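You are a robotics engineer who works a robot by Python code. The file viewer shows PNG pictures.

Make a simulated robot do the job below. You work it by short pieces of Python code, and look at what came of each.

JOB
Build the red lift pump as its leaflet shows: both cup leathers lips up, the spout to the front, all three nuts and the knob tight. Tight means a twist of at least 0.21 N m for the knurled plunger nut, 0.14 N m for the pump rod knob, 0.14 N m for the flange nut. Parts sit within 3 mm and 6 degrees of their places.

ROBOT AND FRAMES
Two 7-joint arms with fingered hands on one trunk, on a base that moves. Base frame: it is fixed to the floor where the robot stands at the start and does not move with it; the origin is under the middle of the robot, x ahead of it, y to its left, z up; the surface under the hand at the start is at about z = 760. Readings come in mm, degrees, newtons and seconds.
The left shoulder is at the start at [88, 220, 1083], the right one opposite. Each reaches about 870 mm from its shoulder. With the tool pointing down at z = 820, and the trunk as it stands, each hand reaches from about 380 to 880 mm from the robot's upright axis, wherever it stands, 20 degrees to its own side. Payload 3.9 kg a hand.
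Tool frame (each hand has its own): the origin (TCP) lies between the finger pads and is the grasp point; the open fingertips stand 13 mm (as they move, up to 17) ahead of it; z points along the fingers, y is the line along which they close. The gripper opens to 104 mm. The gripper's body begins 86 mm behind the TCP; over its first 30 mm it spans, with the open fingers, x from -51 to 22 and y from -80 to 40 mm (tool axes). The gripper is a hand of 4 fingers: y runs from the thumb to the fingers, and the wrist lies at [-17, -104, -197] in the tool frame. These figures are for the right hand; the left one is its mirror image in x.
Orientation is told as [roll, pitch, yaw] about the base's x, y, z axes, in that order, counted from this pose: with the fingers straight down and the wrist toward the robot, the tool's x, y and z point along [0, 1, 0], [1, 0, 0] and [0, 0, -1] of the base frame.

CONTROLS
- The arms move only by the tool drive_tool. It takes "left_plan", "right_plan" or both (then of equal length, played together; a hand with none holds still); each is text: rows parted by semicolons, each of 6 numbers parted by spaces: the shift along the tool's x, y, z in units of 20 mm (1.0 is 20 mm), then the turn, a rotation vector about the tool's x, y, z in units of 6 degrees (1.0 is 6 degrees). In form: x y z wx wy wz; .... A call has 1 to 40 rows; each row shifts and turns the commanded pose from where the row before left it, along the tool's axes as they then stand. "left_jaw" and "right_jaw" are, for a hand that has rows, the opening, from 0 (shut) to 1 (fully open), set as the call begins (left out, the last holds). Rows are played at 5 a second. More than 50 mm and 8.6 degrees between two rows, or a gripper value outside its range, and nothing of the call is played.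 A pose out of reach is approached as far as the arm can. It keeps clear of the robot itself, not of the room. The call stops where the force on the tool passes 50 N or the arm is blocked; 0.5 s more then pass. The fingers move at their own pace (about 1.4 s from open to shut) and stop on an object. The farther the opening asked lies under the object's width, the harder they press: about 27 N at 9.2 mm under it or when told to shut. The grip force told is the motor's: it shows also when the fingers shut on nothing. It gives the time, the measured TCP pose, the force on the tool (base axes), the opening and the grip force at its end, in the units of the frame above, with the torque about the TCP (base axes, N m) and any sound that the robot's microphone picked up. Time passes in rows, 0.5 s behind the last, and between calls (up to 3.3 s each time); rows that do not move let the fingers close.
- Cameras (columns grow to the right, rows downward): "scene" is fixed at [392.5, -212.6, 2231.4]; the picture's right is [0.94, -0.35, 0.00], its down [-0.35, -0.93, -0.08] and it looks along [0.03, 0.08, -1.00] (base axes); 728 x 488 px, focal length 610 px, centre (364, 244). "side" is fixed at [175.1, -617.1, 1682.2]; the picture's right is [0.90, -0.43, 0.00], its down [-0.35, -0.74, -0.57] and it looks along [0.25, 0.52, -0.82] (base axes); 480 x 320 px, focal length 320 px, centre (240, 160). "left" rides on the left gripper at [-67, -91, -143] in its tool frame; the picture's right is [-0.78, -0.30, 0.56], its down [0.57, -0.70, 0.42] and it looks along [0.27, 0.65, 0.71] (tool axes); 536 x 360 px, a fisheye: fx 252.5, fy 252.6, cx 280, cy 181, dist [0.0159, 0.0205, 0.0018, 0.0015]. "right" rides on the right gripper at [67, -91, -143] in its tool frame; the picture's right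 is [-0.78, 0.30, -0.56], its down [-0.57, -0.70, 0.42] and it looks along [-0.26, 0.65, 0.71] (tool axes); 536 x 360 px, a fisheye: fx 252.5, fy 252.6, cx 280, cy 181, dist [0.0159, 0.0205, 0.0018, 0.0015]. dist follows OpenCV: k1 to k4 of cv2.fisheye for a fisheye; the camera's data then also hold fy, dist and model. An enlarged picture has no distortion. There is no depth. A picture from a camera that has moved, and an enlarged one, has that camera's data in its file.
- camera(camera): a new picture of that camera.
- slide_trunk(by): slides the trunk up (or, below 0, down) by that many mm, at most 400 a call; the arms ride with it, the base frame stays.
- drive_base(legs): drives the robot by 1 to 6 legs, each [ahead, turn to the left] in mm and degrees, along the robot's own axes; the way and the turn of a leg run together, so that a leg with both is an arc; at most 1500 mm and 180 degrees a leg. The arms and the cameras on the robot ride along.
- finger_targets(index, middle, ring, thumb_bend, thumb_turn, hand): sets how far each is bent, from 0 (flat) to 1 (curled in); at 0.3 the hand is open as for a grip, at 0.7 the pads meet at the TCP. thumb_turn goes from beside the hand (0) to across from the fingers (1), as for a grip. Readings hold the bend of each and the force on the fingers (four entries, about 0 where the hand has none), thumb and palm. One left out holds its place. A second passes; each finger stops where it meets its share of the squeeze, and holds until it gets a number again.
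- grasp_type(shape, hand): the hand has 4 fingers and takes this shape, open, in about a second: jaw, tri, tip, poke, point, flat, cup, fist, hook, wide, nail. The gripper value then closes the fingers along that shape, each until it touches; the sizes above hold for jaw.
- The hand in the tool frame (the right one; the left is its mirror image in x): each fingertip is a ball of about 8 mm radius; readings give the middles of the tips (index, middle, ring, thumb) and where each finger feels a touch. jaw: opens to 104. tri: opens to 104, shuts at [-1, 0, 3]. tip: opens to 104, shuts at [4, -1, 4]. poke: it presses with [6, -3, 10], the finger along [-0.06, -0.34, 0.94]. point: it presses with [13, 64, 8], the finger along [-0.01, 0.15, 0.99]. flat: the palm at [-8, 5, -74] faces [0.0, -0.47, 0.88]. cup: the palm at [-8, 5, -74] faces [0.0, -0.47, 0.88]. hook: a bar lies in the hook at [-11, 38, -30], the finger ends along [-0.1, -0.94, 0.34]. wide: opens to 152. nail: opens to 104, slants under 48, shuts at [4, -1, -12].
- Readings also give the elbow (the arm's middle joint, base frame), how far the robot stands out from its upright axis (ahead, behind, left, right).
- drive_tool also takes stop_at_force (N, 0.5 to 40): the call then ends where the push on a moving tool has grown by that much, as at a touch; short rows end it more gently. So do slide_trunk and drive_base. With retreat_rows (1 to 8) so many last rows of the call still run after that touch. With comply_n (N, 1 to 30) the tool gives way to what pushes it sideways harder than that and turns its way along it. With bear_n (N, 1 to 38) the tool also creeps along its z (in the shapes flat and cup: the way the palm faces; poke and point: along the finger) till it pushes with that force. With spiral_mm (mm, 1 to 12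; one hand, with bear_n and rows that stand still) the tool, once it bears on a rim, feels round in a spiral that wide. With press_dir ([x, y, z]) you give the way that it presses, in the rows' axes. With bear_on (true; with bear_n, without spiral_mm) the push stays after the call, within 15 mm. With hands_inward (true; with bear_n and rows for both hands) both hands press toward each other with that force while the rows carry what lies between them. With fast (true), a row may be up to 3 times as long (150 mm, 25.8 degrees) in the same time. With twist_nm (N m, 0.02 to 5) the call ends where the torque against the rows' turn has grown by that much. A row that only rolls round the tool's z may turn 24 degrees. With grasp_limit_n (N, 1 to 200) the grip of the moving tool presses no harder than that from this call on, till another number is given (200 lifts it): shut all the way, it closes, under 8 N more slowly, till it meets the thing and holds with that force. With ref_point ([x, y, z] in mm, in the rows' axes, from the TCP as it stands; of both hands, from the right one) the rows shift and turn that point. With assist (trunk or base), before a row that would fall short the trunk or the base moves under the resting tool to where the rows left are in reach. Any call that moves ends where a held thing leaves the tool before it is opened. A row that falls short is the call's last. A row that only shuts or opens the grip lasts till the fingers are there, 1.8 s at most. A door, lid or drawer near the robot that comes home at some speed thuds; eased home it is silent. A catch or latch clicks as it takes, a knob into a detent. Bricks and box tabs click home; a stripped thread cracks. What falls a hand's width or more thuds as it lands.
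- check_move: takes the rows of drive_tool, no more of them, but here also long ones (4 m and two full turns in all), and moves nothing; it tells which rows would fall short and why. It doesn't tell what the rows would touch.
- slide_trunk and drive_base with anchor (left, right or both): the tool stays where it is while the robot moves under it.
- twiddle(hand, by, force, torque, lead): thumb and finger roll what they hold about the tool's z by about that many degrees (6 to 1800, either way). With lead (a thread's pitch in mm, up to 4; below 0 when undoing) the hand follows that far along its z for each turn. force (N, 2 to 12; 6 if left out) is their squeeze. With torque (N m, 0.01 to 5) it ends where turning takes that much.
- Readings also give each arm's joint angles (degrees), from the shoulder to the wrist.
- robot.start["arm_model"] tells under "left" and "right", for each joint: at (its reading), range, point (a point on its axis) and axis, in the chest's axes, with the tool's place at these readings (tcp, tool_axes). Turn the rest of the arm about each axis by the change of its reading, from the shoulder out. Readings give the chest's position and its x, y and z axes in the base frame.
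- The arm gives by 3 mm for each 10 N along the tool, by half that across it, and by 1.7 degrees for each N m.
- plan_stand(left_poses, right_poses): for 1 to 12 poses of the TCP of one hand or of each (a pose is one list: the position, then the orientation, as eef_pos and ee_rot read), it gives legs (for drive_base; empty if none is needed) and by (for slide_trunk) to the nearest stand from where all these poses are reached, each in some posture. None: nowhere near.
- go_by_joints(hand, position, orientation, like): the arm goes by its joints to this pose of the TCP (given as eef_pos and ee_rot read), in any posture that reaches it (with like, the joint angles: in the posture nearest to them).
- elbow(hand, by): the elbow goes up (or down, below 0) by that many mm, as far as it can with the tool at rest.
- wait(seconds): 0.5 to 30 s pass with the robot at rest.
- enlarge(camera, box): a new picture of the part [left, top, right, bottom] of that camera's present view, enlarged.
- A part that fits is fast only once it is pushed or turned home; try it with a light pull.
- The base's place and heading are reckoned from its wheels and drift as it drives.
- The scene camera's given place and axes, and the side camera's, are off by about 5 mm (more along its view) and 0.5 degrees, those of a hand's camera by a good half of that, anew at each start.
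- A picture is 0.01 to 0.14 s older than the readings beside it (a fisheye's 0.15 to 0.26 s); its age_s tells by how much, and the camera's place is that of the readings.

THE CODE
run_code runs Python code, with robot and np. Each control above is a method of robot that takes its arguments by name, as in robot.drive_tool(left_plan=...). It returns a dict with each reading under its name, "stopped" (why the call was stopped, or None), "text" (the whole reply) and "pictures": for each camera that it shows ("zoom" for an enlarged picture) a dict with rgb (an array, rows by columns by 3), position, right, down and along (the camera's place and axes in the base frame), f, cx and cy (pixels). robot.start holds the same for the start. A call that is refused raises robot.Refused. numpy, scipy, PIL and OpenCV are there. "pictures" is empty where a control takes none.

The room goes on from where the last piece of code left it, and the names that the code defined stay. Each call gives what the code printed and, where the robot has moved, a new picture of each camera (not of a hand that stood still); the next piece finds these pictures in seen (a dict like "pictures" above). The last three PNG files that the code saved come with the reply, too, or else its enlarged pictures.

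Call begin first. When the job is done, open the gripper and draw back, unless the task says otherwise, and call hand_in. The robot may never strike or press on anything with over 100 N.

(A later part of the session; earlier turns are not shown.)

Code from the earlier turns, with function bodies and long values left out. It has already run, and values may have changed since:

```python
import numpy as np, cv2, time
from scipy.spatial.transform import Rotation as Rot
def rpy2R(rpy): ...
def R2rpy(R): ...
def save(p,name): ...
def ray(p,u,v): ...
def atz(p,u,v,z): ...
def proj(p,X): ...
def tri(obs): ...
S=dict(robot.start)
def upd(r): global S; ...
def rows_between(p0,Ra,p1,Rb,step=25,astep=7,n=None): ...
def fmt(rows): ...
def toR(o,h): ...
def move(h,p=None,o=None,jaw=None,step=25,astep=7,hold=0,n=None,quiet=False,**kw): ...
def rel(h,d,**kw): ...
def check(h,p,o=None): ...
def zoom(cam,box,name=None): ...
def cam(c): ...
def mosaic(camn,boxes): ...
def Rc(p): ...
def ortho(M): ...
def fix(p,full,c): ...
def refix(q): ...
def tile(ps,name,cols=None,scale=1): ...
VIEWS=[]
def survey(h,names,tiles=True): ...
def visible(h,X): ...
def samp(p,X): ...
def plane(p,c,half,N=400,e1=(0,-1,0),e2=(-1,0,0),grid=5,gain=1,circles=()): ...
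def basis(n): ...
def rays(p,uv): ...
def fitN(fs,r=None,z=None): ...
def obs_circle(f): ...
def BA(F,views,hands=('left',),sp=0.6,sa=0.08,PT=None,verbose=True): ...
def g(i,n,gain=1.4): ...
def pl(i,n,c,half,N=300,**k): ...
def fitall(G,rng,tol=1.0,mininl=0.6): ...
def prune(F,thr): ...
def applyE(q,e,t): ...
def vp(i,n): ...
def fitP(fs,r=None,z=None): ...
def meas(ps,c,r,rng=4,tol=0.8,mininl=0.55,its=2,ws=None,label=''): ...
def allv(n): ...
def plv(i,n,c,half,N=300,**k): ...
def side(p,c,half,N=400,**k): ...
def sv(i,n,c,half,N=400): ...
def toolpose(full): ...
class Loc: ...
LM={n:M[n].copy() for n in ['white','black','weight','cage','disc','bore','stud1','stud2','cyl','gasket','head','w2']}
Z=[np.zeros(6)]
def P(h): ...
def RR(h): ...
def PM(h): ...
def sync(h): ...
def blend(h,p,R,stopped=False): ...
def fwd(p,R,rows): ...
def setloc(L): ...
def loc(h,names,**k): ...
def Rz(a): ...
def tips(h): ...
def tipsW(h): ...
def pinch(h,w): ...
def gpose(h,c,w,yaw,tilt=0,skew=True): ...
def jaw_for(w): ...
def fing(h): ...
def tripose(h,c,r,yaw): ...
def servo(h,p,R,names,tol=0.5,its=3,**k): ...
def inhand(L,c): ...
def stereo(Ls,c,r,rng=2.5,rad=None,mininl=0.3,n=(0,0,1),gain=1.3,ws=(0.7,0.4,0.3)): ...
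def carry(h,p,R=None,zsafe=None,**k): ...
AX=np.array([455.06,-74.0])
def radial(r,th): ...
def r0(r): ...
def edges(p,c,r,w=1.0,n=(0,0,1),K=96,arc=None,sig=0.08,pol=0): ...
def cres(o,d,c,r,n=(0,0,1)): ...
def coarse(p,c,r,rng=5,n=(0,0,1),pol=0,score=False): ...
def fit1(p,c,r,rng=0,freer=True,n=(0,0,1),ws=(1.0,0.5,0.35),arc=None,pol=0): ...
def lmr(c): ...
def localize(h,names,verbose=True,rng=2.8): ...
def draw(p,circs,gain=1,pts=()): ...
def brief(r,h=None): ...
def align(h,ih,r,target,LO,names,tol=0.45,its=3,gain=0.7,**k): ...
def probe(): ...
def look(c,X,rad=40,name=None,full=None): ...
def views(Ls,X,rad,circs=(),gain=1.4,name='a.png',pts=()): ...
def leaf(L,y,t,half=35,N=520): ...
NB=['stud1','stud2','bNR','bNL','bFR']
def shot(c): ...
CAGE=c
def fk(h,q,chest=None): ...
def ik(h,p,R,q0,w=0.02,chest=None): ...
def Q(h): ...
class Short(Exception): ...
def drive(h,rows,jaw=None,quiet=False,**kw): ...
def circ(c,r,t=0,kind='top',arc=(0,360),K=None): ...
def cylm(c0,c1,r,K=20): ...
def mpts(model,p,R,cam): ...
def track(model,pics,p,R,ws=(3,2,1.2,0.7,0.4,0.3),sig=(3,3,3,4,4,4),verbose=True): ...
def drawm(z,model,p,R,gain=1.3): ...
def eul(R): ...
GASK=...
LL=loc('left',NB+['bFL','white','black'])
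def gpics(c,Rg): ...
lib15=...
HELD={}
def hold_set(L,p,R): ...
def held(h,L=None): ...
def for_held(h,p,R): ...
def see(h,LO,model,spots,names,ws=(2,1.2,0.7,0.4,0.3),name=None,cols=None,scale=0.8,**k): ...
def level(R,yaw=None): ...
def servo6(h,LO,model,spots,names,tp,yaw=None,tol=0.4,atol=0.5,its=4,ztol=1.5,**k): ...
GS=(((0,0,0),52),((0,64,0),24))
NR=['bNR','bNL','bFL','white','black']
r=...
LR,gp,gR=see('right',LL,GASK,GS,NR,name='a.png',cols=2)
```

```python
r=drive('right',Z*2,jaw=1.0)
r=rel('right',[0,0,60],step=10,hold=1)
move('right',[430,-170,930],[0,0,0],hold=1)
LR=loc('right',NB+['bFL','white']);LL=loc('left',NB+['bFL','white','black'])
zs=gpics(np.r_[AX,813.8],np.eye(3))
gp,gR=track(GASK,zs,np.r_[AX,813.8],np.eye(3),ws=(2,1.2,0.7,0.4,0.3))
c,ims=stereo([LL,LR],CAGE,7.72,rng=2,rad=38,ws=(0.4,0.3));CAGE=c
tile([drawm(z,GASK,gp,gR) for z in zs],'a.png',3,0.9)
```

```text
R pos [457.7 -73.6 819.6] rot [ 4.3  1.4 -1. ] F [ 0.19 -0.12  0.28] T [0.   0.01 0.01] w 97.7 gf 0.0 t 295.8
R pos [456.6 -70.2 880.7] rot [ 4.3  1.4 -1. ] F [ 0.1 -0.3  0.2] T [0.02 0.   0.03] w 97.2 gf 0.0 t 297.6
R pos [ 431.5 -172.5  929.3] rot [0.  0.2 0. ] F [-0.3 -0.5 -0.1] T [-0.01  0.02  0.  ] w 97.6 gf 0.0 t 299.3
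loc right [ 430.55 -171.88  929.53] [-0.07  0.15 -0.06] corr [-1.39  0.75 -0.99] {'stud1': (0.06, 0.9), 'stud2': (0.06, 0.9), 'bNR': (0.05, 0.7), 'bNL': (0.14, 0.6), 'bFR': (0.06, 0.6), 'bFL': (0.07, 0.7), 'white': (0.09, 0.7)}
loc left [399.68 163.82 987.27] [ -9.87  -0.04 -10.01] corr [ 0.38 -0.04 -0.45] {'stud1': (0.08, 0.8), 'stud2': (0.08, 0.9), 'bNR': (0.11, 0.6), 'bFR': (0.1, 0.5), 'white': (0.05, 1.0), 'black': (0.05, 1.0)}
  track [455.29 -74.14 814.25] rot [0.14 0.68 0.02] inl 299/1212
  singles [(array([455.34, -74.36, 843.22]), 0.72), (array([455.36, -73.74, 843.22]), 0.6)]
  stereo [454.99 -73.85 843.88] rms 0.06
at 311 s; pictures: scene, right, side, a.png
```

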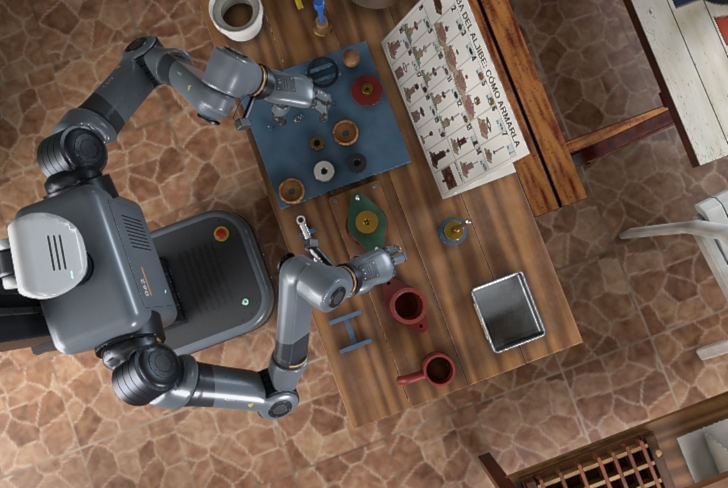

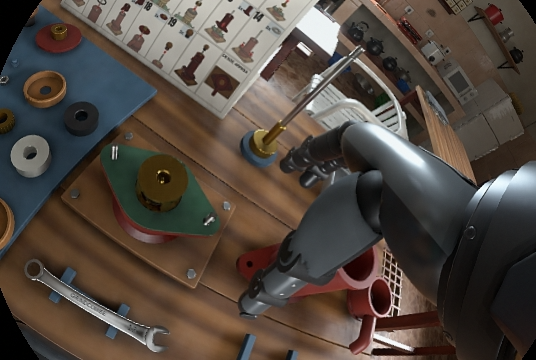

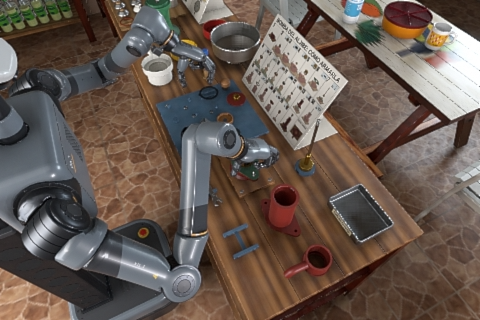

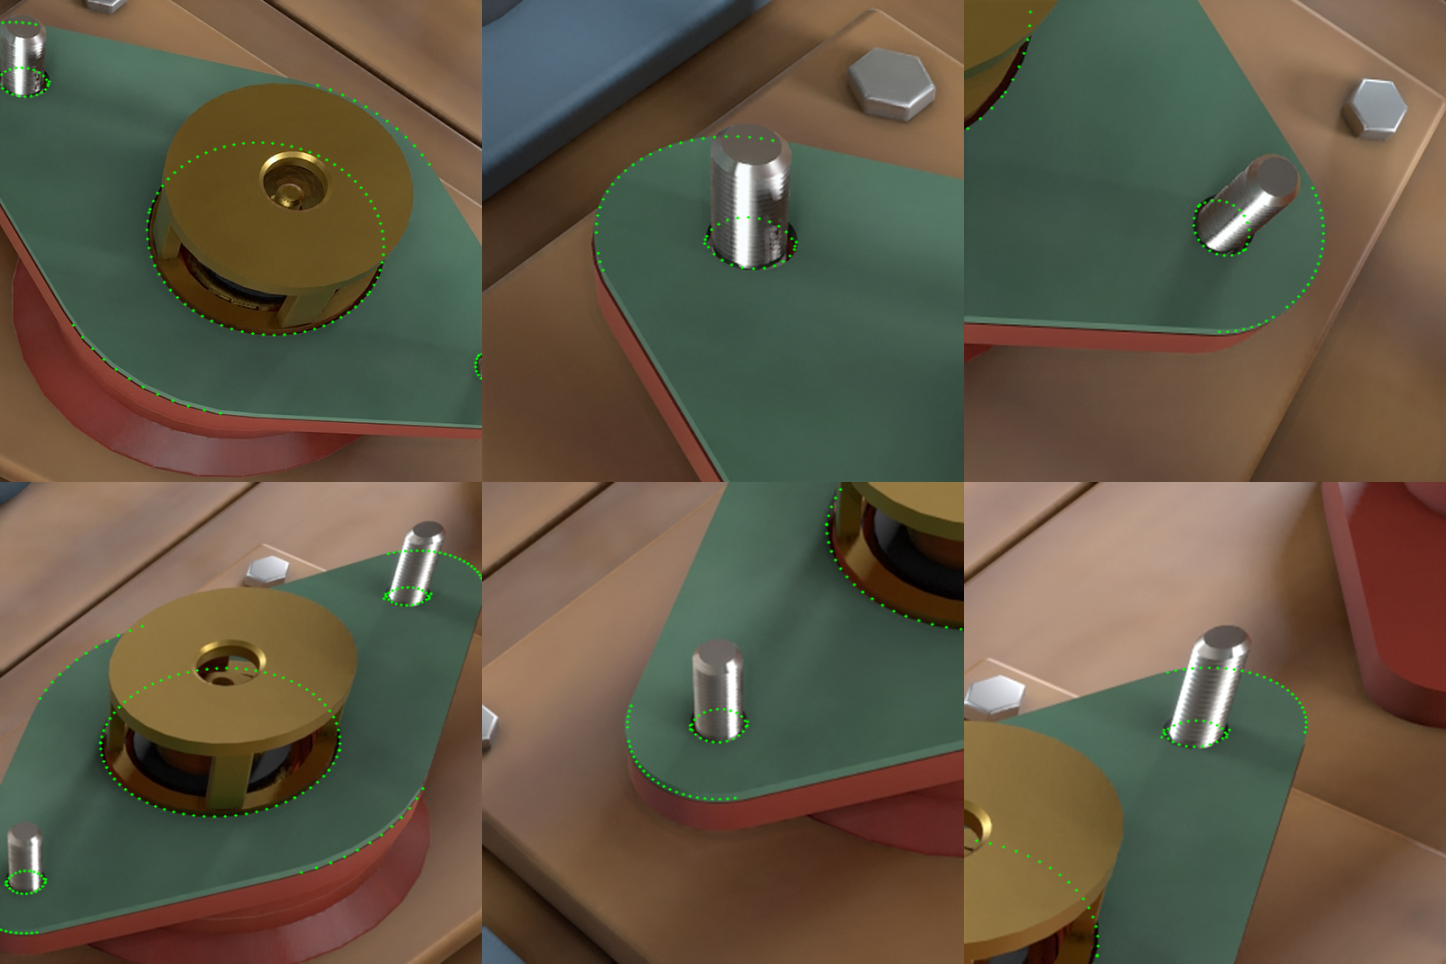

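```python
def sideR(h,psi,pitch=0):
    z=np.array([np.cos(np.radians(psi))*np.cos(np.radians(pitch)),np.sin(np.radians(psi))*np.cos(np.radians(pitch)),-np.sin(np.radians(pitch))])
    s=-1 if h=='right' else 1;y=np.array([-s*np.sin(np.radians(psi)),s*np.cos(np.radians(psi)),0]);return np.array([np.cross(y,z),y,z]).T
print(sideR('right',0),R2rpy(sideR('right',45)))
for pos in ([645,-160,975],[455,-74,1048],[474,-283,860],[455,-74,1180],[455,-74,912]):
    for psi in (20,45,70,95):
        q,e=ik('right',np.array(pos,float),sideR('right',psi),[30,45,0,90,0,0,0])
        pts=fk('right',q)[2];print(pos,psi,q.round(0),'err %.1f'%e,'elbow',pts[3].round(0),'wrist',pts[5].round(0))
ROD=[cylm((0,0,58),(0,0,195),5,24),cylm((0,0,5),(0,0,46),8,10),circ((0,0,0),23.3,0,'far'),cylm((0,0,-12),(0,0,-3),23.8,4)]
zs=[LR.look(np.array(X,float),rad) for X,rad in(((645,-160,800),45),((645,-160,900),50),((645,-160,975),45))]+[LL.look(np.array(X,float),rad) for X,rad in(((645,-160,800),45),((645,-160,900),50))]
zs=[z for z in zs if z is not None]
rp,rR=track(ROD,zs,np.array([645,-160,786.5]),np.eye(3),ws=(2,1.2,0.7,0.4,0.3),sig=(3,3,3,1,1,0.1))
tile([drawm(z,ROD,rp,rR) for z in zs],'a.png',3,0.9)
```

```text
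[[ 0.  0.  1.]
 [ 0. -1.  0.]
 [ 1.  0. -0.]] [ 90.   0. -45.]
[645, -160, 975] 20 [ 29. -14.   4.  80. -69. -29. 143.] err 0.1 elbow [ 105. -143.  837.] wrist [ 425. -129.  958.]
[645, -160, 975] 45 [ 33. -17.  18.  93.  10. -33.  61.] err 0.0 elbow [ 115. -131.  848.] wrist [ 432. -225.  958.]
[645, -160, 975] 70 [ 34.  16.   5.  85.  64. -40.  49.] err 0.0 elbow [ 143. -284.  859.] wrist [ 480. -309.  958.]
[645, -160, 975] 95 [ 56.  16.  28.  49.  78. -75.  17.] err 0.0 elbow [ 219. -267.  950.] wrist [ 558. -365.  958.]
[455, -74, 1048] 20 [  5. -16. -31. 117. -70. -55. 130.] err 0.0 elbow [  -5. -127.  801.] wrist [ 235.  -43. 1031.]
[455, -74, 1048] 45 [  2. -21. -22. 130. -22. -47.  86.] err 0.0 elbow [ -19. -109.  807.] wrist [ 242. -139. 1031.]
[455, -74, 1048] 70 [ 11.   5.  -8. 132.  29. -53.  78.] err 0.0 elbow [  33. -239.  794.] wrist [ 290. -223. 1031.]
[455, -74, 1048] 95 [ 20.  32.  -2. 120.  84. -49.  62.] err 0.0 elbow [  77. -365.  852.] wrist [ 368. -279. 1031.]
[474, -283, 860] 20 [ -9. -21.   5. 110. -37. -10. 106.] err 0.2 elbow [ -62. -122.  799.] wrist [ 254. -252.  843.]
[474, -283, 860] 45 [-10.   8.   6. 119.  42. -24.  59.] err 0.0 elbow [ -75. -265.  785.] wrist [ 261. -348.  843.]
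[474, -283, 860] 70 [  0.  19.  19. 106.  90. -50.  28.] err 0.0 elbow [ -25. -325.  801.] wrist [ 309. -432.  843.]
[474, -283, 860] 95 [ 18.  22.  27.  81.  99. -83.  17.] err 0.0 elbow [  69. -336.  831.] wrist [ 387. -488.  843.]
[455, -74, 1180] 20 [ 32. -21. -23. 117. -60. -72. 112.] err 0.0 elbow [ 96. -94. 854.] wrist [ 235.  -43. 1163.]
[455, -74, 1180] 45 [ 31. -21. -12. 130. -23. -71.  88.] err 0.0 elbow [ 98. -99. 852.] wrist [ 242. -139. 1163.]
[455, -74, 1180] 70 [ 34.   4.  -0. 132.  26. -73.  89.] err 0.0 elbow [ 139. -222.  847.] wrist [ 290. -223. 1163.]
[455, -74, 1180] 95 [ 36.  36.   1. 119.  80. -55.  79.] err 0.0 elbow [ 143. -371.  908.] wrist [ 368. -279. 1163.]
[455, -74, 912] 20 [ -1.   3. -35. 107. -77. -54. 162.] err 0.1 elbow [ -35. -221.  782.] wrist [235. -43. 895.]
[455, -74, 912] 45 [-16. -21. -22. 121. -12. -22.  77.] err 0.0 elbow [ -91. -109.  807.] wrist [ 242. -139.  895.]
[455, -74, 912] 70 [ -3.  10. -13. 124.  40. -32.  65.] err 0.0 elbow [ -40. -268.  785.] wrist [ 290. -223.  895.]
[455, -74, 912] 95 [ 10.  22.  -3. 111.  89. -50.  37.] err 0.0 elbow [  29. -326.  812.] wrist [ 368. -279.  895.]
  track [ 644.31 -158.9   789.16] rot [0.12 0.24 0.  ] inl 161/573
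at 314 s; pictures: a.png
```

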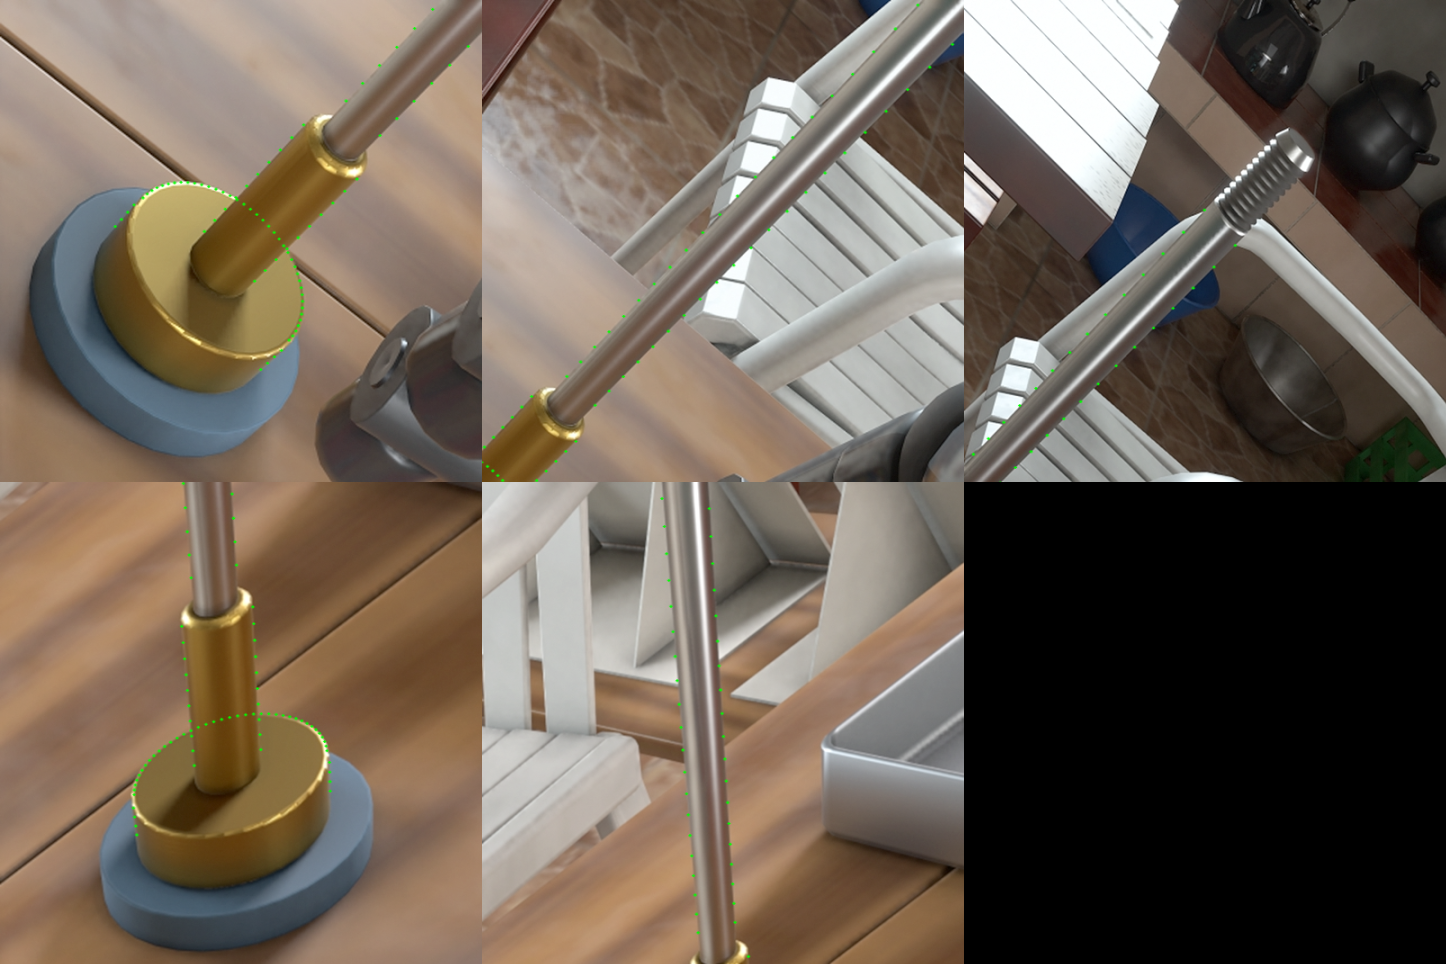

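```python
old=[vp(i,n) for i in range(7,len(VIEWS)) for n in('rod','rodtop') if n in VIEWS[i]['parts']]
for r_ in (4.8,5.0):
    RODC=[cylm((0,0,58),(0,0,195),r_,30),cylm((0,0,5),(0,0,44),8,10)]
    rp,rR=track(RODC,zs+old,np.array([644.9,-160.2,787.5]),np.eye(3),ws=(1.2,0.7,0.4,0.3),sig=(3,3,0.01,1,1,0.01))
    print(rp+rR@[0,0,217])
def axv(z,c,half=30,N=480): return side(z,c,half,N)
tile([axv(zs[0],rp+[0,0,-3]),axv(zs[3],rp+[0,0,-3]),axv(zs[0],rp+rR@[0,0,45],15),axv(zs[3],rp+rR@[0,0,45],15),axv(zs[2],rp+rR@[0,0,207],15),axv(vp(12,'rodtop'),rp+rR@[0,0,207],15)],'a.png',3)
```

```text
track [ 644.52 -159.11  787.5 ] rot [0.03 0.1  0.  ] inl 415/1920
[ 644.89 -159.24 1004.5 ]
  track [ 644.8  -158.96  787.5 ] rot [ 0.09 -0.06 -0.  ] inl 418/2000
[ 644.59 -159.31 1004.5 ]
at 314 s; pictures: a.png
```

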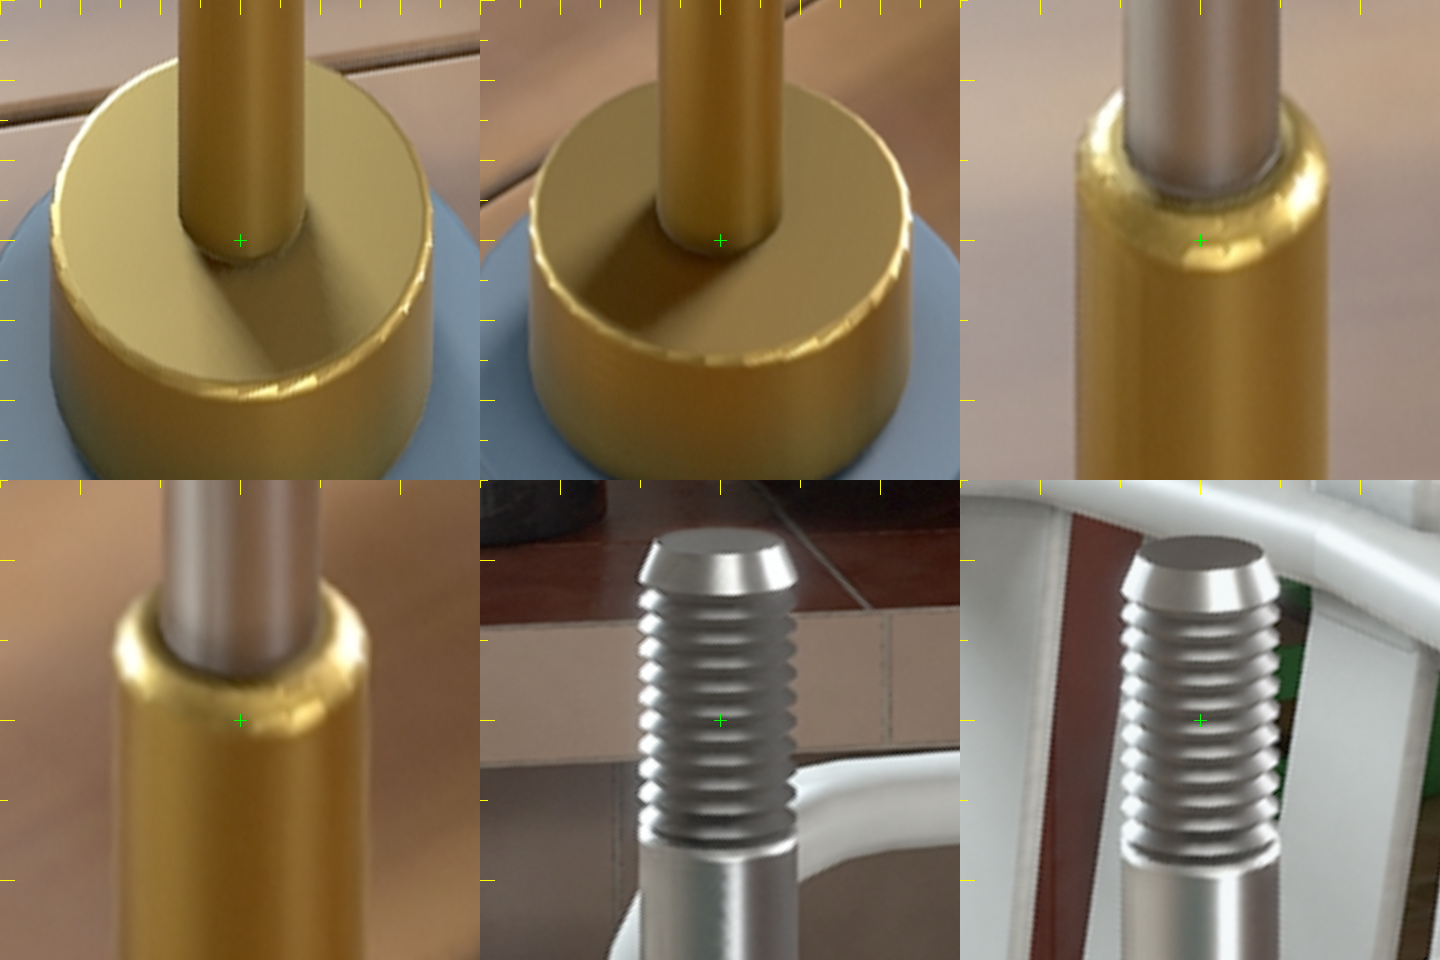

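```python
ROD=[cylm((0,0,57),(0,0,194),4.95,30),cylm((0,0,5),(0,0,45),7.9,10),circ((0,0,-0.6),23.6,0,'far'),cylm((0,0,-13),(0,0,-3),23.9,4),circ((0,0,216.8),3.9,0,'top')]
rp=np.array([644.8,-159.1,788.5])
LM['rodtop']=np.r_[rp[:2],1005.3,3.9];LM['roddisc']=np.r_[rp,22.4];LM['cagetop']=np.r_[CAGE[:2],843.7,7.72]
del LM['bore']
move('right',[430,-190,1050],[0,0,10],quiet=True)
upd(robot.grasp_type(shape='tip',hand='right'))
p,R=gpose('right',[rp[0],rp[1],993],10,10,skew=False);print(p,R2rpy(R),check('right',p+[0,0,35],R))
move('right',p+[0,0,55],R,jaw=0.25,quiet=True)
move('right',p+[0,0,30],R,hold=1)
NRod=['rodtop','bFR','bFL','stud2','stud1','cagetop','black']
L=servo('right',p+[0,0,30],R,NRod,tol=0.8,its=2)
r=move('right',p,R,step=5,stop_at_force=3,hold=1)
LR=servo('right',p,R,NRod,tol=0.5,its=3)
LL=loc('left',NB+['bFL','white','black','rodtop'])
print(tips('right'),inhand(LR,[rp[0],rp[1],993]))
X=np.r_[rp[:2],995]
views([LR,LL],X,28,[(LM['rodtop'][:3],3.9)],pts=tipsW('right')[[0,3]])
```

```text
[ 646.28 -162.9   996.7 ] [ 0.  0. 10.] every row is in reach
right fingertips at the last pose, as now bent (base frame): [[701.0, -140.0, 1029.0], [645.0, -174.0, 1077.0], [645.0, -193.0, 1086.0], [587.0, -173.0, 1031.0]]
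R pos [ 646.2 -164.  1028.2] rot [-0.1  0.  10.1] F [ 0.2 -0.9 -0.4] T [-0.01  0.01 -0.01] w 26.3 gf 0.0 t 321.6
  servo err [ 0.85  1.32 -1.47] ['rodtop', 'bFR', 'bFL', 'stud1', 'cagetop', 'black']
  servo err [ 0.   -0.46  0.16] ['rodtop', 'bFR', 'bFL', 'stud1', 'cagetop', 'black']
R pos [ 647.4 -162.2  995.4] rot [-0.2  0.  10.2] F [0.6 0.4 0.1] T [-0.01  0.02  0.  ] w 26.3 gf 0.1 t 324.9
  servo err [-0.06 -1.03  0.72] ['rodtop', 'bFR', 'bFL', 'cagetop']
  servo err [ 0.3   0.36 -0.03] ['rodtop', 'bFR', 'bFL', 'stud1', 'cagetop']
loc left [399.77 163.81 987.36] [ -9.86  -0.02 -10.02] corr [ 0.49 -0.16 -0.25] {'stud1': (0.07, 0.8), 'stud2': (0.08, 0.9), 'bNR': (0.15, 0.7), 'bFR': (0.11, 0.5), 'white': (0.06, 1.0), 'black': (0.04, 0.9)}
[[  9.1  19.5   4.3]
 [-10.9  -3.5 -46. ]
 [-30.2  -7.5 -54.9]
 [ -0.6 -21.6   3. ]] [ 4.3  -0.4   3.74]
at 326 s; pictures: scene, right, side, a.png
```

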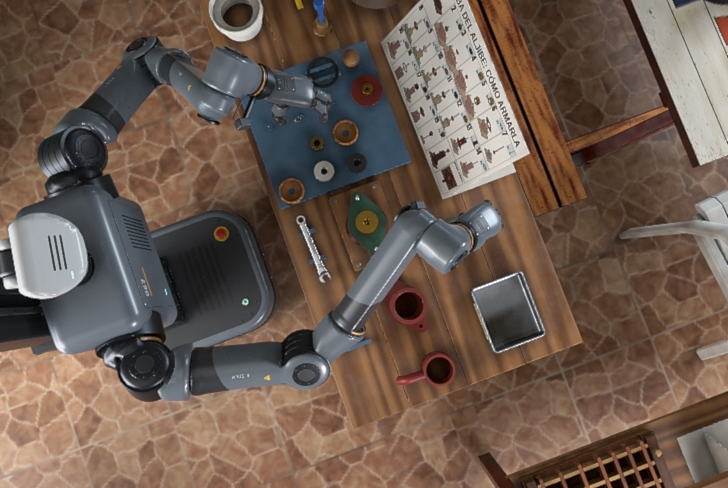

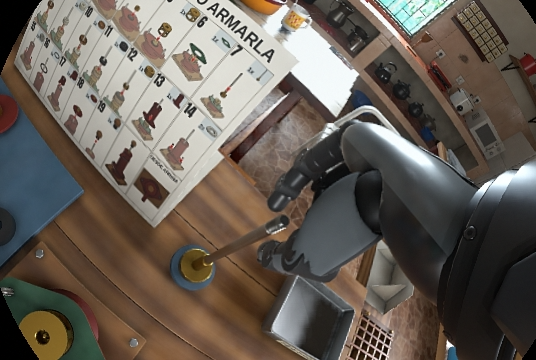

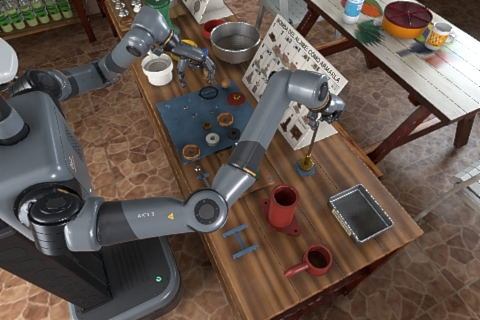

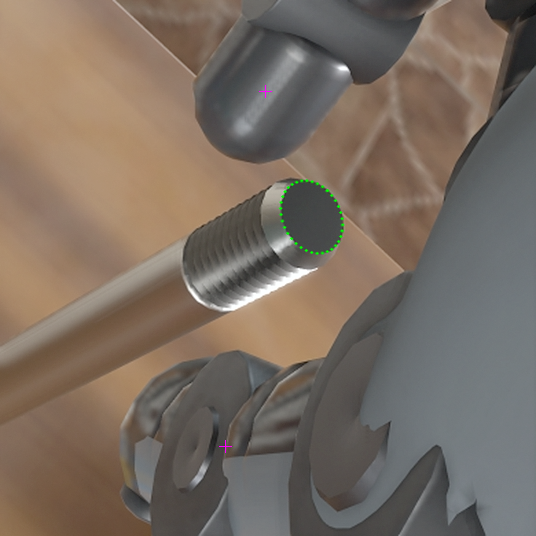

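```python
r=drive('right',Z*2,jaw=0.14,grasp_limit_n=7);print(tips('right')[[0,3]])
r=drive('right',Z*2,jaw=0.0,grasp_limit_n=7);print(tips('right')[[0,3]])
if r['right_gripper_width']>2:
    r=drive('right',Z*3,jaw=0.0,grasp_limit_n=12);print(tips('right')[[0,3]])
LR=loc('right',NRod[1:])
RS=(((0,0,205),28),((0,0,100),50),((0,0,10),45))
hold_set(LR,rp,np.eye(3))
LR,p1,R1=see('right',None,ROD,RS,NRod[1:],name='a.png',sig=(2,2,0.5,1,1,0.01));print(inhand(LR,p1+R1@[0,0,204.5]))
```

```text
R pos [ 645.9 -163.2  995.5] rot [ 0.1  0.3 10.2] F [-0.1  -0.17 -0.02] T [-0.01  0.01 -0.03] w 12.8 gf 0.1 t 327.6
   touch [[6.1, 3.8, 3.8], None, None, None] ff [0.5, 0.1, 0.0, 0.1, 0.0]
[[  8.1  11.8   3.9]
 [  0.3 -14.5   2.9]]
R pos [ 646.3 -163.4  995.4] rot [ 0.2  0.3 10.2] F [-0.29 -0.01  0.45] T [ 0.    0.   -0.02] w 5.9 gf 7.0 t 329.1
   touch [[5.2, 4.7, 3.5], None, None, [2.0, -3.8, 2.4]] ff [5.2, 0.0, 0.1, 0.1, 5.2]
[[ 8.1 11.8  3.9]
 [-1.3 -9.1  1.8]]
R pos [ 646.3 -163.2  995.5] rot [ 0.2  0.3 10.2] F [-0.45  0.2  -0.11] T [-0.01  0.    0.  ] w 4.4 gf 12.0 t 329.9
   touch [[6.0, 4.9, 4.2], None, None, [1.4, -3.5, 2.6]] ff [10.7, 0.1, 0.0, 0.0, 10.5]
[[ 7.7  8.8  4.8]
 [-2.3 -9.3  1.4]]
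loc right [ 646.51 -163.47  996.77] [ 0.08  0.41 10.15] corr [-0.34 -1.5   0.86] {'bFR': (0.09, 0.8), 'bFL': (0.1, 0.5), 'stud1': (0.11, 0.8), 'cagetop': (0.11, 0.9)}
  track [ 645.42 -159.35  788.73] rot [-0.06  0.18  0.  ] inl 203/465
[4.37 0.33 3.56]
at 330 s; pictures: scene, right, side, a.png
```

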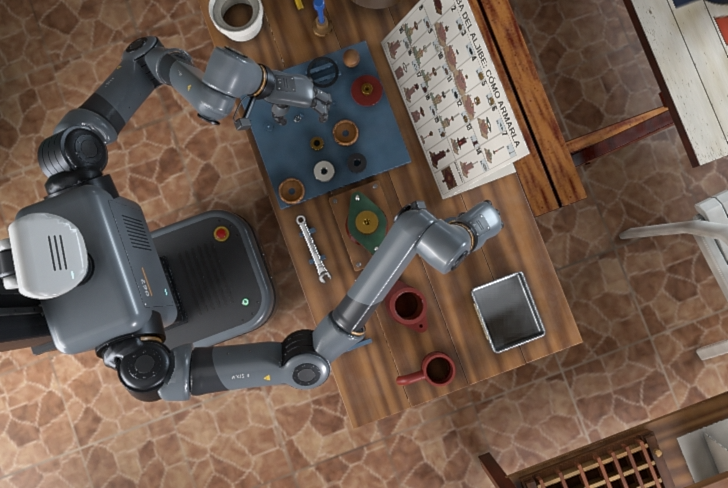

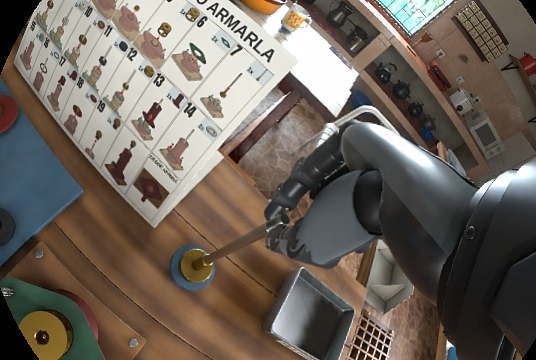

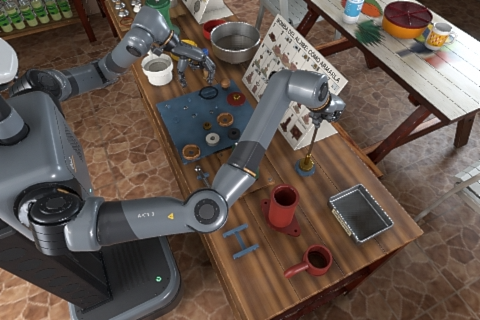

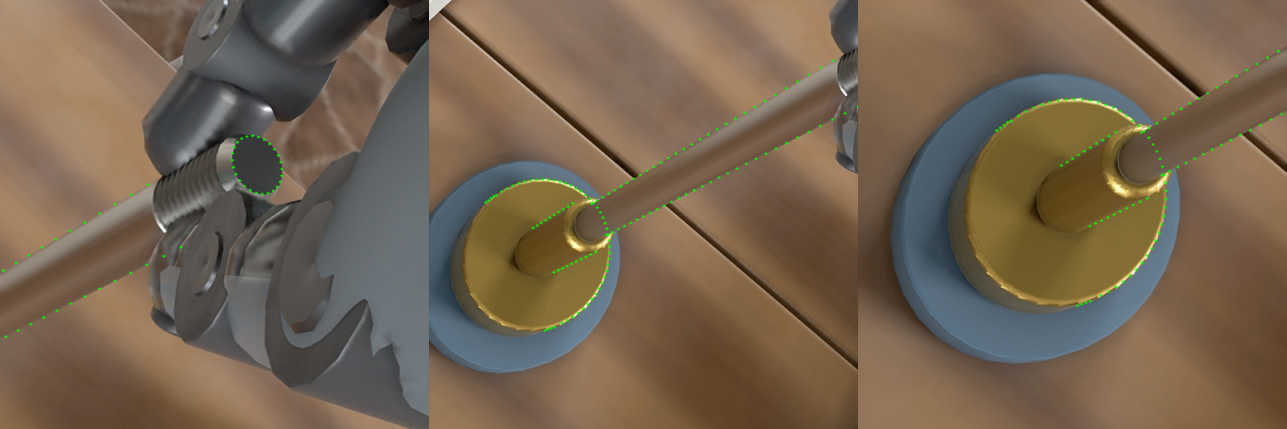

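```python
r=rel('right',[0,0,4],step=2,hold=3)
for k in range(3):
    r=upd(robot.wait(seconds=3));brief(r,'right');print(tips('right')[[0,3]])
LR,p1,R1=see('right',None,ROD,RS,NRod[1:],name='a.png',sig=(2,2,0.5,1,1,0.01));print(inhand(LR,p1+R1@[0,0,204.5]))
```

```text
R pos [ 647.3 -162.9  998.8] rot [ 0.1  0.4 10.2] F [ 0.1  -0.34 -4.11] T [ 0.01 -0.04  0.  ] w 5.6 gf 11.8 t 331.5
   touch [[6.0, 4.9, 3.8], None, None, [1.9, -4.2, 2.7]] ff [10.7, 0.0, 0.0, 0.1, 10.3]
R pos [ 647.3 -163.   998.9] rot [ 0.1  0.4 10.2] F [ 0.11 -0.03 -4.44] T [0.   0.02 0.01] w 4.4 gf 11.9 t 334.5
   touch [[7.2, 3.7, 4.0], None, None, [3.2, -4.2, 3.0]] ff [9.9, 0.1, 0.1, 0.0, 9.6]
[[ 7.7  8.8  4.8]
 [-1.1 -9.5  2.9]]
R pos [ 647.3 -163.   998.9] rot [ 0.1  0.4 10.2] F [-0.05  0.03 -4.45] T [-0.01 -0.01  0.01] w 4.4 gf 11.6 t 337.5
   touch [[6.8, 3.8, 3.0], None, None, [3.5, -4.2, 3.3]] ff [9.9, 0.0, 0.0, 0.1, 9.8]
[[ 7.7  8.8  4.8]
 [-1.1 -9.5  2.9]]
R pos [ 647.3 -163.   998.9] rot [ 0.1  0.4 10.2] F [-0.04  0.03 -4.65] T [-0.03 -0.03  0.01] w 3.8 gf 11.6 t 340.5
   touch [[7.7, 4.1, 4.0], None, None, [3.1, -3.8, 2.4]] ff [10.1, 0.0, 0.1, 0.0, 10.2]
[[ 7.7  8.8  4.8]
 [-0.4 -9.6  3.5]]
  track [ 644.11 -159.09  789.83] rot [-0.57  0.39  0.01] inl 217/468
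[ 6.36 -0.08  4.58]
at 341 s; pictures: scene, side, a.png
```

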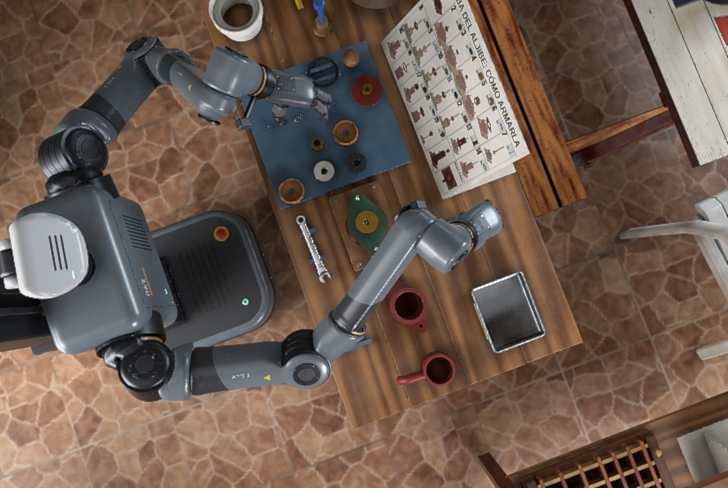

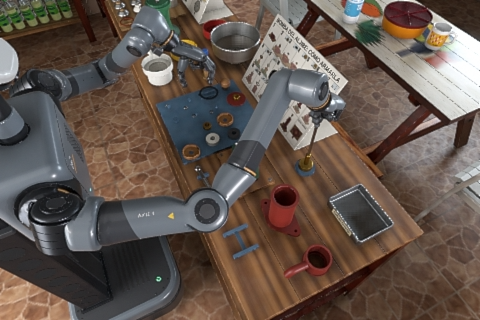

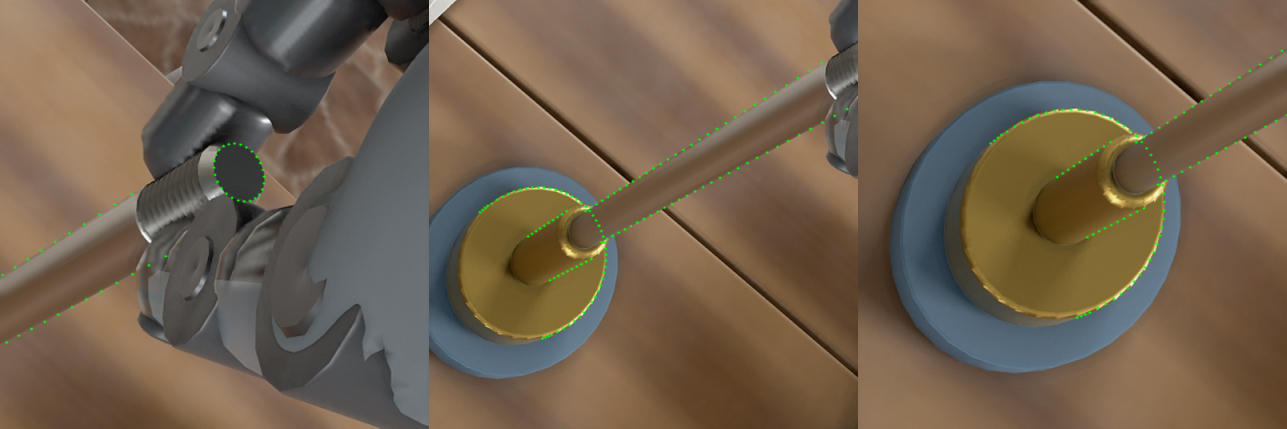

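```python
r=rel('right',[0,0,-3],step=1.5,hold=1)
r=drive('right',Z*2,jaw=0.22)
LR=loc('right',NRod[1:]);hold_set(LR,rp,np.eye(3))
LR,p1,R1=see('right',None,ROD,RS,NRod[1:],name='a.png',sig=(2,2,0.3,0.5,0.5,0.01));print(inhand(LR,p1+R1@[0,0,204.5]))
```

```text
R pos [ 645.6 -163.1  997. ] rot [ 0.1  0.3 10.2] F [ 0.5 -0.1 -1.4] T [ 0.   -0.01  0.03] w 4.2 gf 12.5 t 341.7
   touch [[8.0, 4.5, 3.4], None, None, [3.1, -3.0, 3.1]] ff [10.4, 0.0, 0.0, 0.0, 10.7]
R pos [ 645.7 -162.9  996.8] rot [ 0.1  0.3 10.2] F [-0.24 -0.31 -0.17] T [0.   0.01 0.  ] w 23.1 gf 0.0 t 343.4
loc right [ 646.19 -162.75  997.91] [ 0.06  0.4  10.16] corr [-0.53 -0.77  0.28] {'bFR': (0.07, 0.8), 'bFL': (0.08, 0.6), 'stud1': (0.1, 0.8), 'cagetop': (0.08, 0.9)}
  track [ 644.22 -159.21  788.63] rot [ 0.01 -0.06  0.01] inl 213/468
[ 3.81 -1.49  4.76]
at 344 s; pictures: scene, right, side, a.png
```

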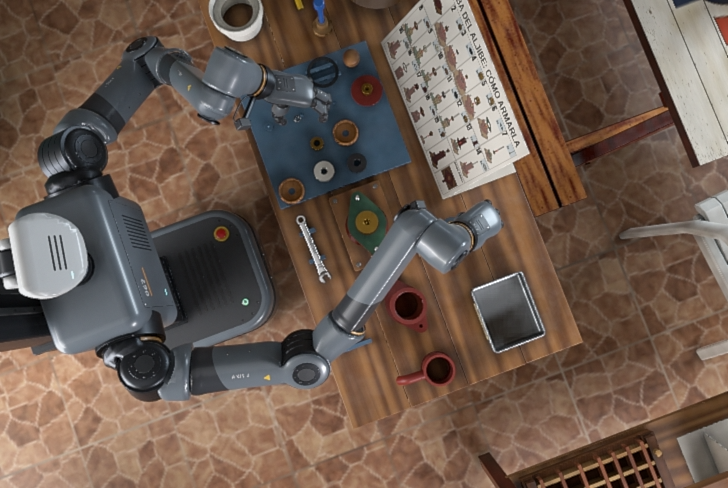

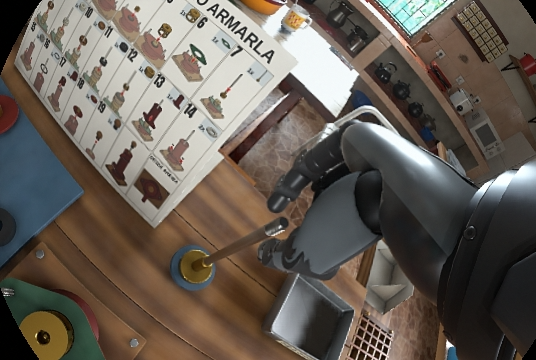

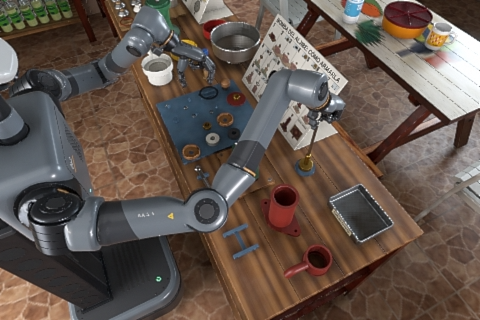

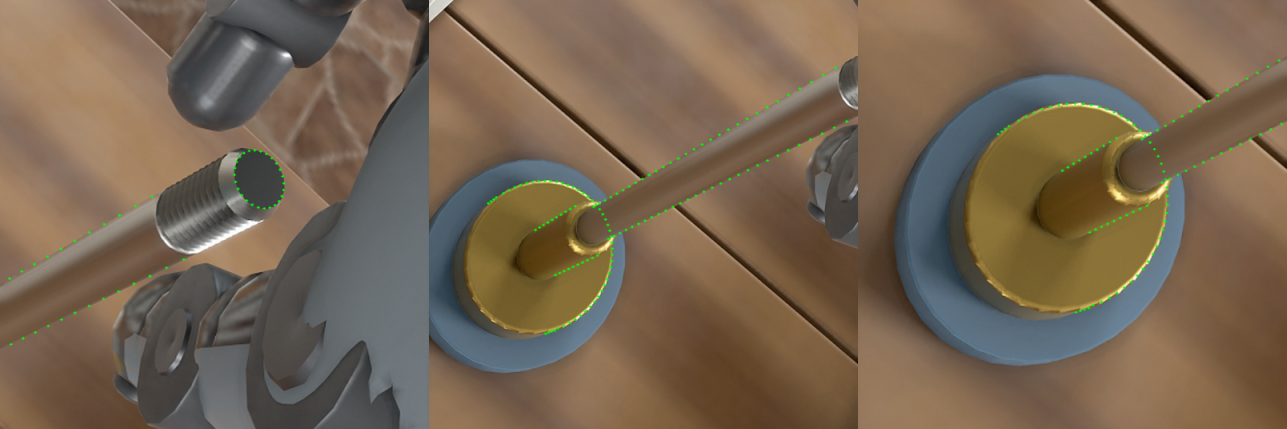

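```python
rp=np.array([644.25,-159.2,788.5]);R=rpy2R([0,0,10]);want=np.array([3.2,-0.6,3.8])
for it in range(6):
    hold_set(LR,rp,np.eye(3))
    LR,p1,R1=see('right',None,ROD,RS,NRod[1:],sig=(1,1,0.1,0.1,0.1,0.01),verbose=False);ih=inhand(LR,p1+R1@[0,0,202.5]);e=ih-want;print(ih)
    if abs(e[0])<0.3 and abs(e[1])<0.8 and abs(e[2])<1.5: break
    rel('right',LR.R@(e*np.array([0.75,0.75,1])),hold=1,quiet=True);LR=loc('right',NRod[1:],verbose=False)
r=drive('right',Z*2,jaw=0.13,grasp_limit_n=8,quiet=True)
r=drive('right',Z*2,jaw=0.0,grasp_limit_n=8)
def rodck(**k):
    L,p1,R1=see('right',None,ROD,RS,NRod[1:],sig=(2,2,0.7,1,1,0.01),**k);print('   in hand',inhand(L,p1+R1@[0,0,202.5]),'t',S['clock']);return L,p1,R1
hold_set(LR,rp,np.eye(3));rodck()
r=rel('right',[0,0,4],step=2,hold=1);rodck()
r=upd(robot.wait(seconds=3));brief(r,'right');LR,p1,R1=rodck(name='a.png')
```

```text
[ 3.73 -1.4   6.86]
[3.71 0.11 3.93]
[ 2.73 -0.54  4.01]
[ 4.02 -1.06  3.78]
[ 2.81 -1.05  3.27]
[ 3.44 -0.64  4.28]
R pos [ 644.8 -161.9  995.1] rot [ 0.1  0.3 10.2] F [-0.23  0.28  0.16] T [-0.04  0.02 -0.01] w 6.5 gf 5.5 t 352.1
   touch [[3.8, 4.0, 3.9], None, None, [0.7, -5.3, 2.8]] ff [3.4, 0.0, 0.1, 0.0, 3.6]
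  track [ 644.23 -159.26  789.06] rot [ 0.15  0.1  -0.01] inl 206/468
   in hand [ 2.7  -0.25  4.01] t 352.6
R pos [ 645.2 -162.9  996.1] rot [ 0.2  0.4 10.2] F [-0.1 -0.1 -2.3] T [ 0.   -0.03 -0.01] w 5.2 gf 8.3 t 353.7
   touch [[4.1, 2.9, 3.6], None, None, [0.3, -4.5, 3.2]] ff [6.3, 0.0, 0.0, 0.0, 6.3]
  track [ 644.26 -159.44  789.34] rot [ 0.51  0.43 -0.04] inl 204/468
   in hand [1.29 0.06 5.71] t 354.2
R pos [ 645.2 -162.8  996.4] rot [ 0.1  0.4 10.2] F [-0.2   0.27 -2.45] T [-0.01  0.   -0.03] w 4.4 gf 7.6 t 357.2
   touch [[3.8, 4.8, 3.8], None, None, [-0.4, -4.0, 2.9]] ff [6.6, 0.0, 0.0, 0.1, 6.7]
  track [ 644.48 -159.52  789.03] rot [ 0.47  0.55 -0.02] inl 195/468
   in hand [1.22 0.73 6.17] t 357.7
at 358 s; pictures: scene, right, side, a.png
```

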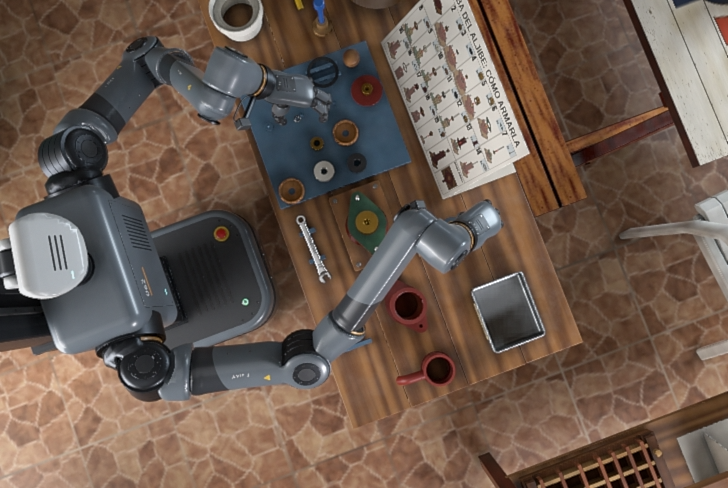

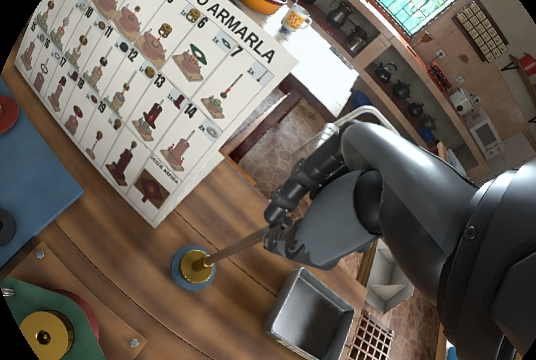

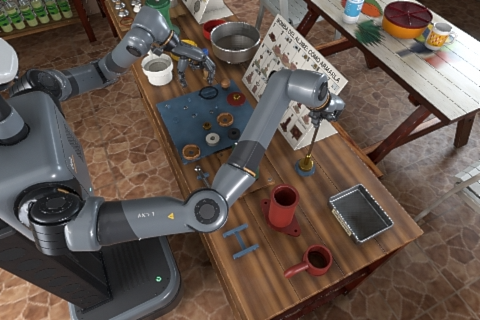

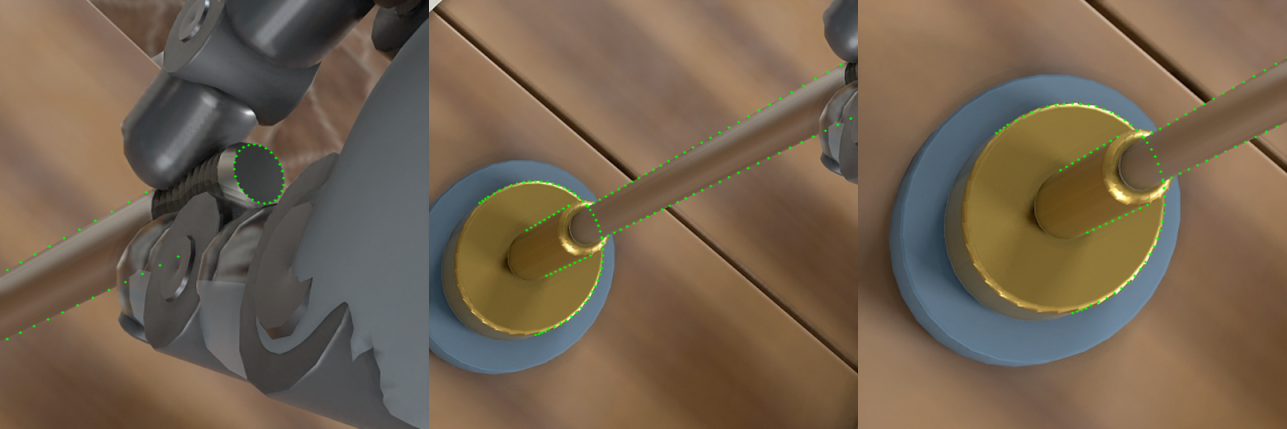

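```python
r=drive('right',Z*2,jaw=0.0,grasp_limit_n=11);rodck()
r=rel('right',[0,0,4],step=2,hold=1);rodck()
for k in range(2):
    r=upd(robot.wait(seconds=2.5));brief(r,'right');LR,p1,R1=rodck(name='a.png')
```

```text
R pos [ 645.2 -162.8  996.4] rot [ 0.2  0.3 10.2] F [-0.26  0.62 -2.13] T [ 0.01 -0.02 -0.02] w 4.2 gf 11.3 t 358.2
   touch [[5.6, 4.3, 4.2], None, None, [0.1, -3.1, 1.5]] ff [9.4, 0.1, 0.0, 0.0, 9.3]
  track [ 644.51 -159.58  789.14] rot [ 0.42  0.62 -0.03] inl 197/468
   in hand [1.25 0.95 6.1 ] t 358.7
R pos [ 647.8 -161.6 1002.6] rot [ 0.2  0.3 10.2] F [-0.5 -0.3  1.1] T [ 0.02 -0.01 -0.02] w 2.2 gf 0.0 t 359.8
  track [ 645.03 -160.02  789.12] rot [ 1.56  1.41 -0.01] inl 177/468
   in hand [-3.93  3.66 11.75] t 360.3
R pos [ 647.5 -161.6 1002.4] rot [ 0.1  0.3 10.2] F [-0.45  0.14 -0.13] T [-0.01  0.    0.02] w 0.0 gf 5.2 t 362.8
  track [ 645.61 -160.27  788.33] rot [ 1.46  1.79 -0.02] inl 169/468
   in hand [-4.09  5.54 12.45] t 363.3
R pos [ 647.6 -161.5 1002.4] rot [ 0.1  0.3 10.2] F [-0.31  0.29  0.21] T [ 0.03  0.02 -0.04] w 0.0 gf 5.0 t 365.8
  track [ 645.52 -160.31  788.79] rot [ 1.61  2.15 -0.01] inl 178/468
   in hand [-4.82  6.57 12.03] t 366.3
at 366 s; pictures: scene, right, side, a.png
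```

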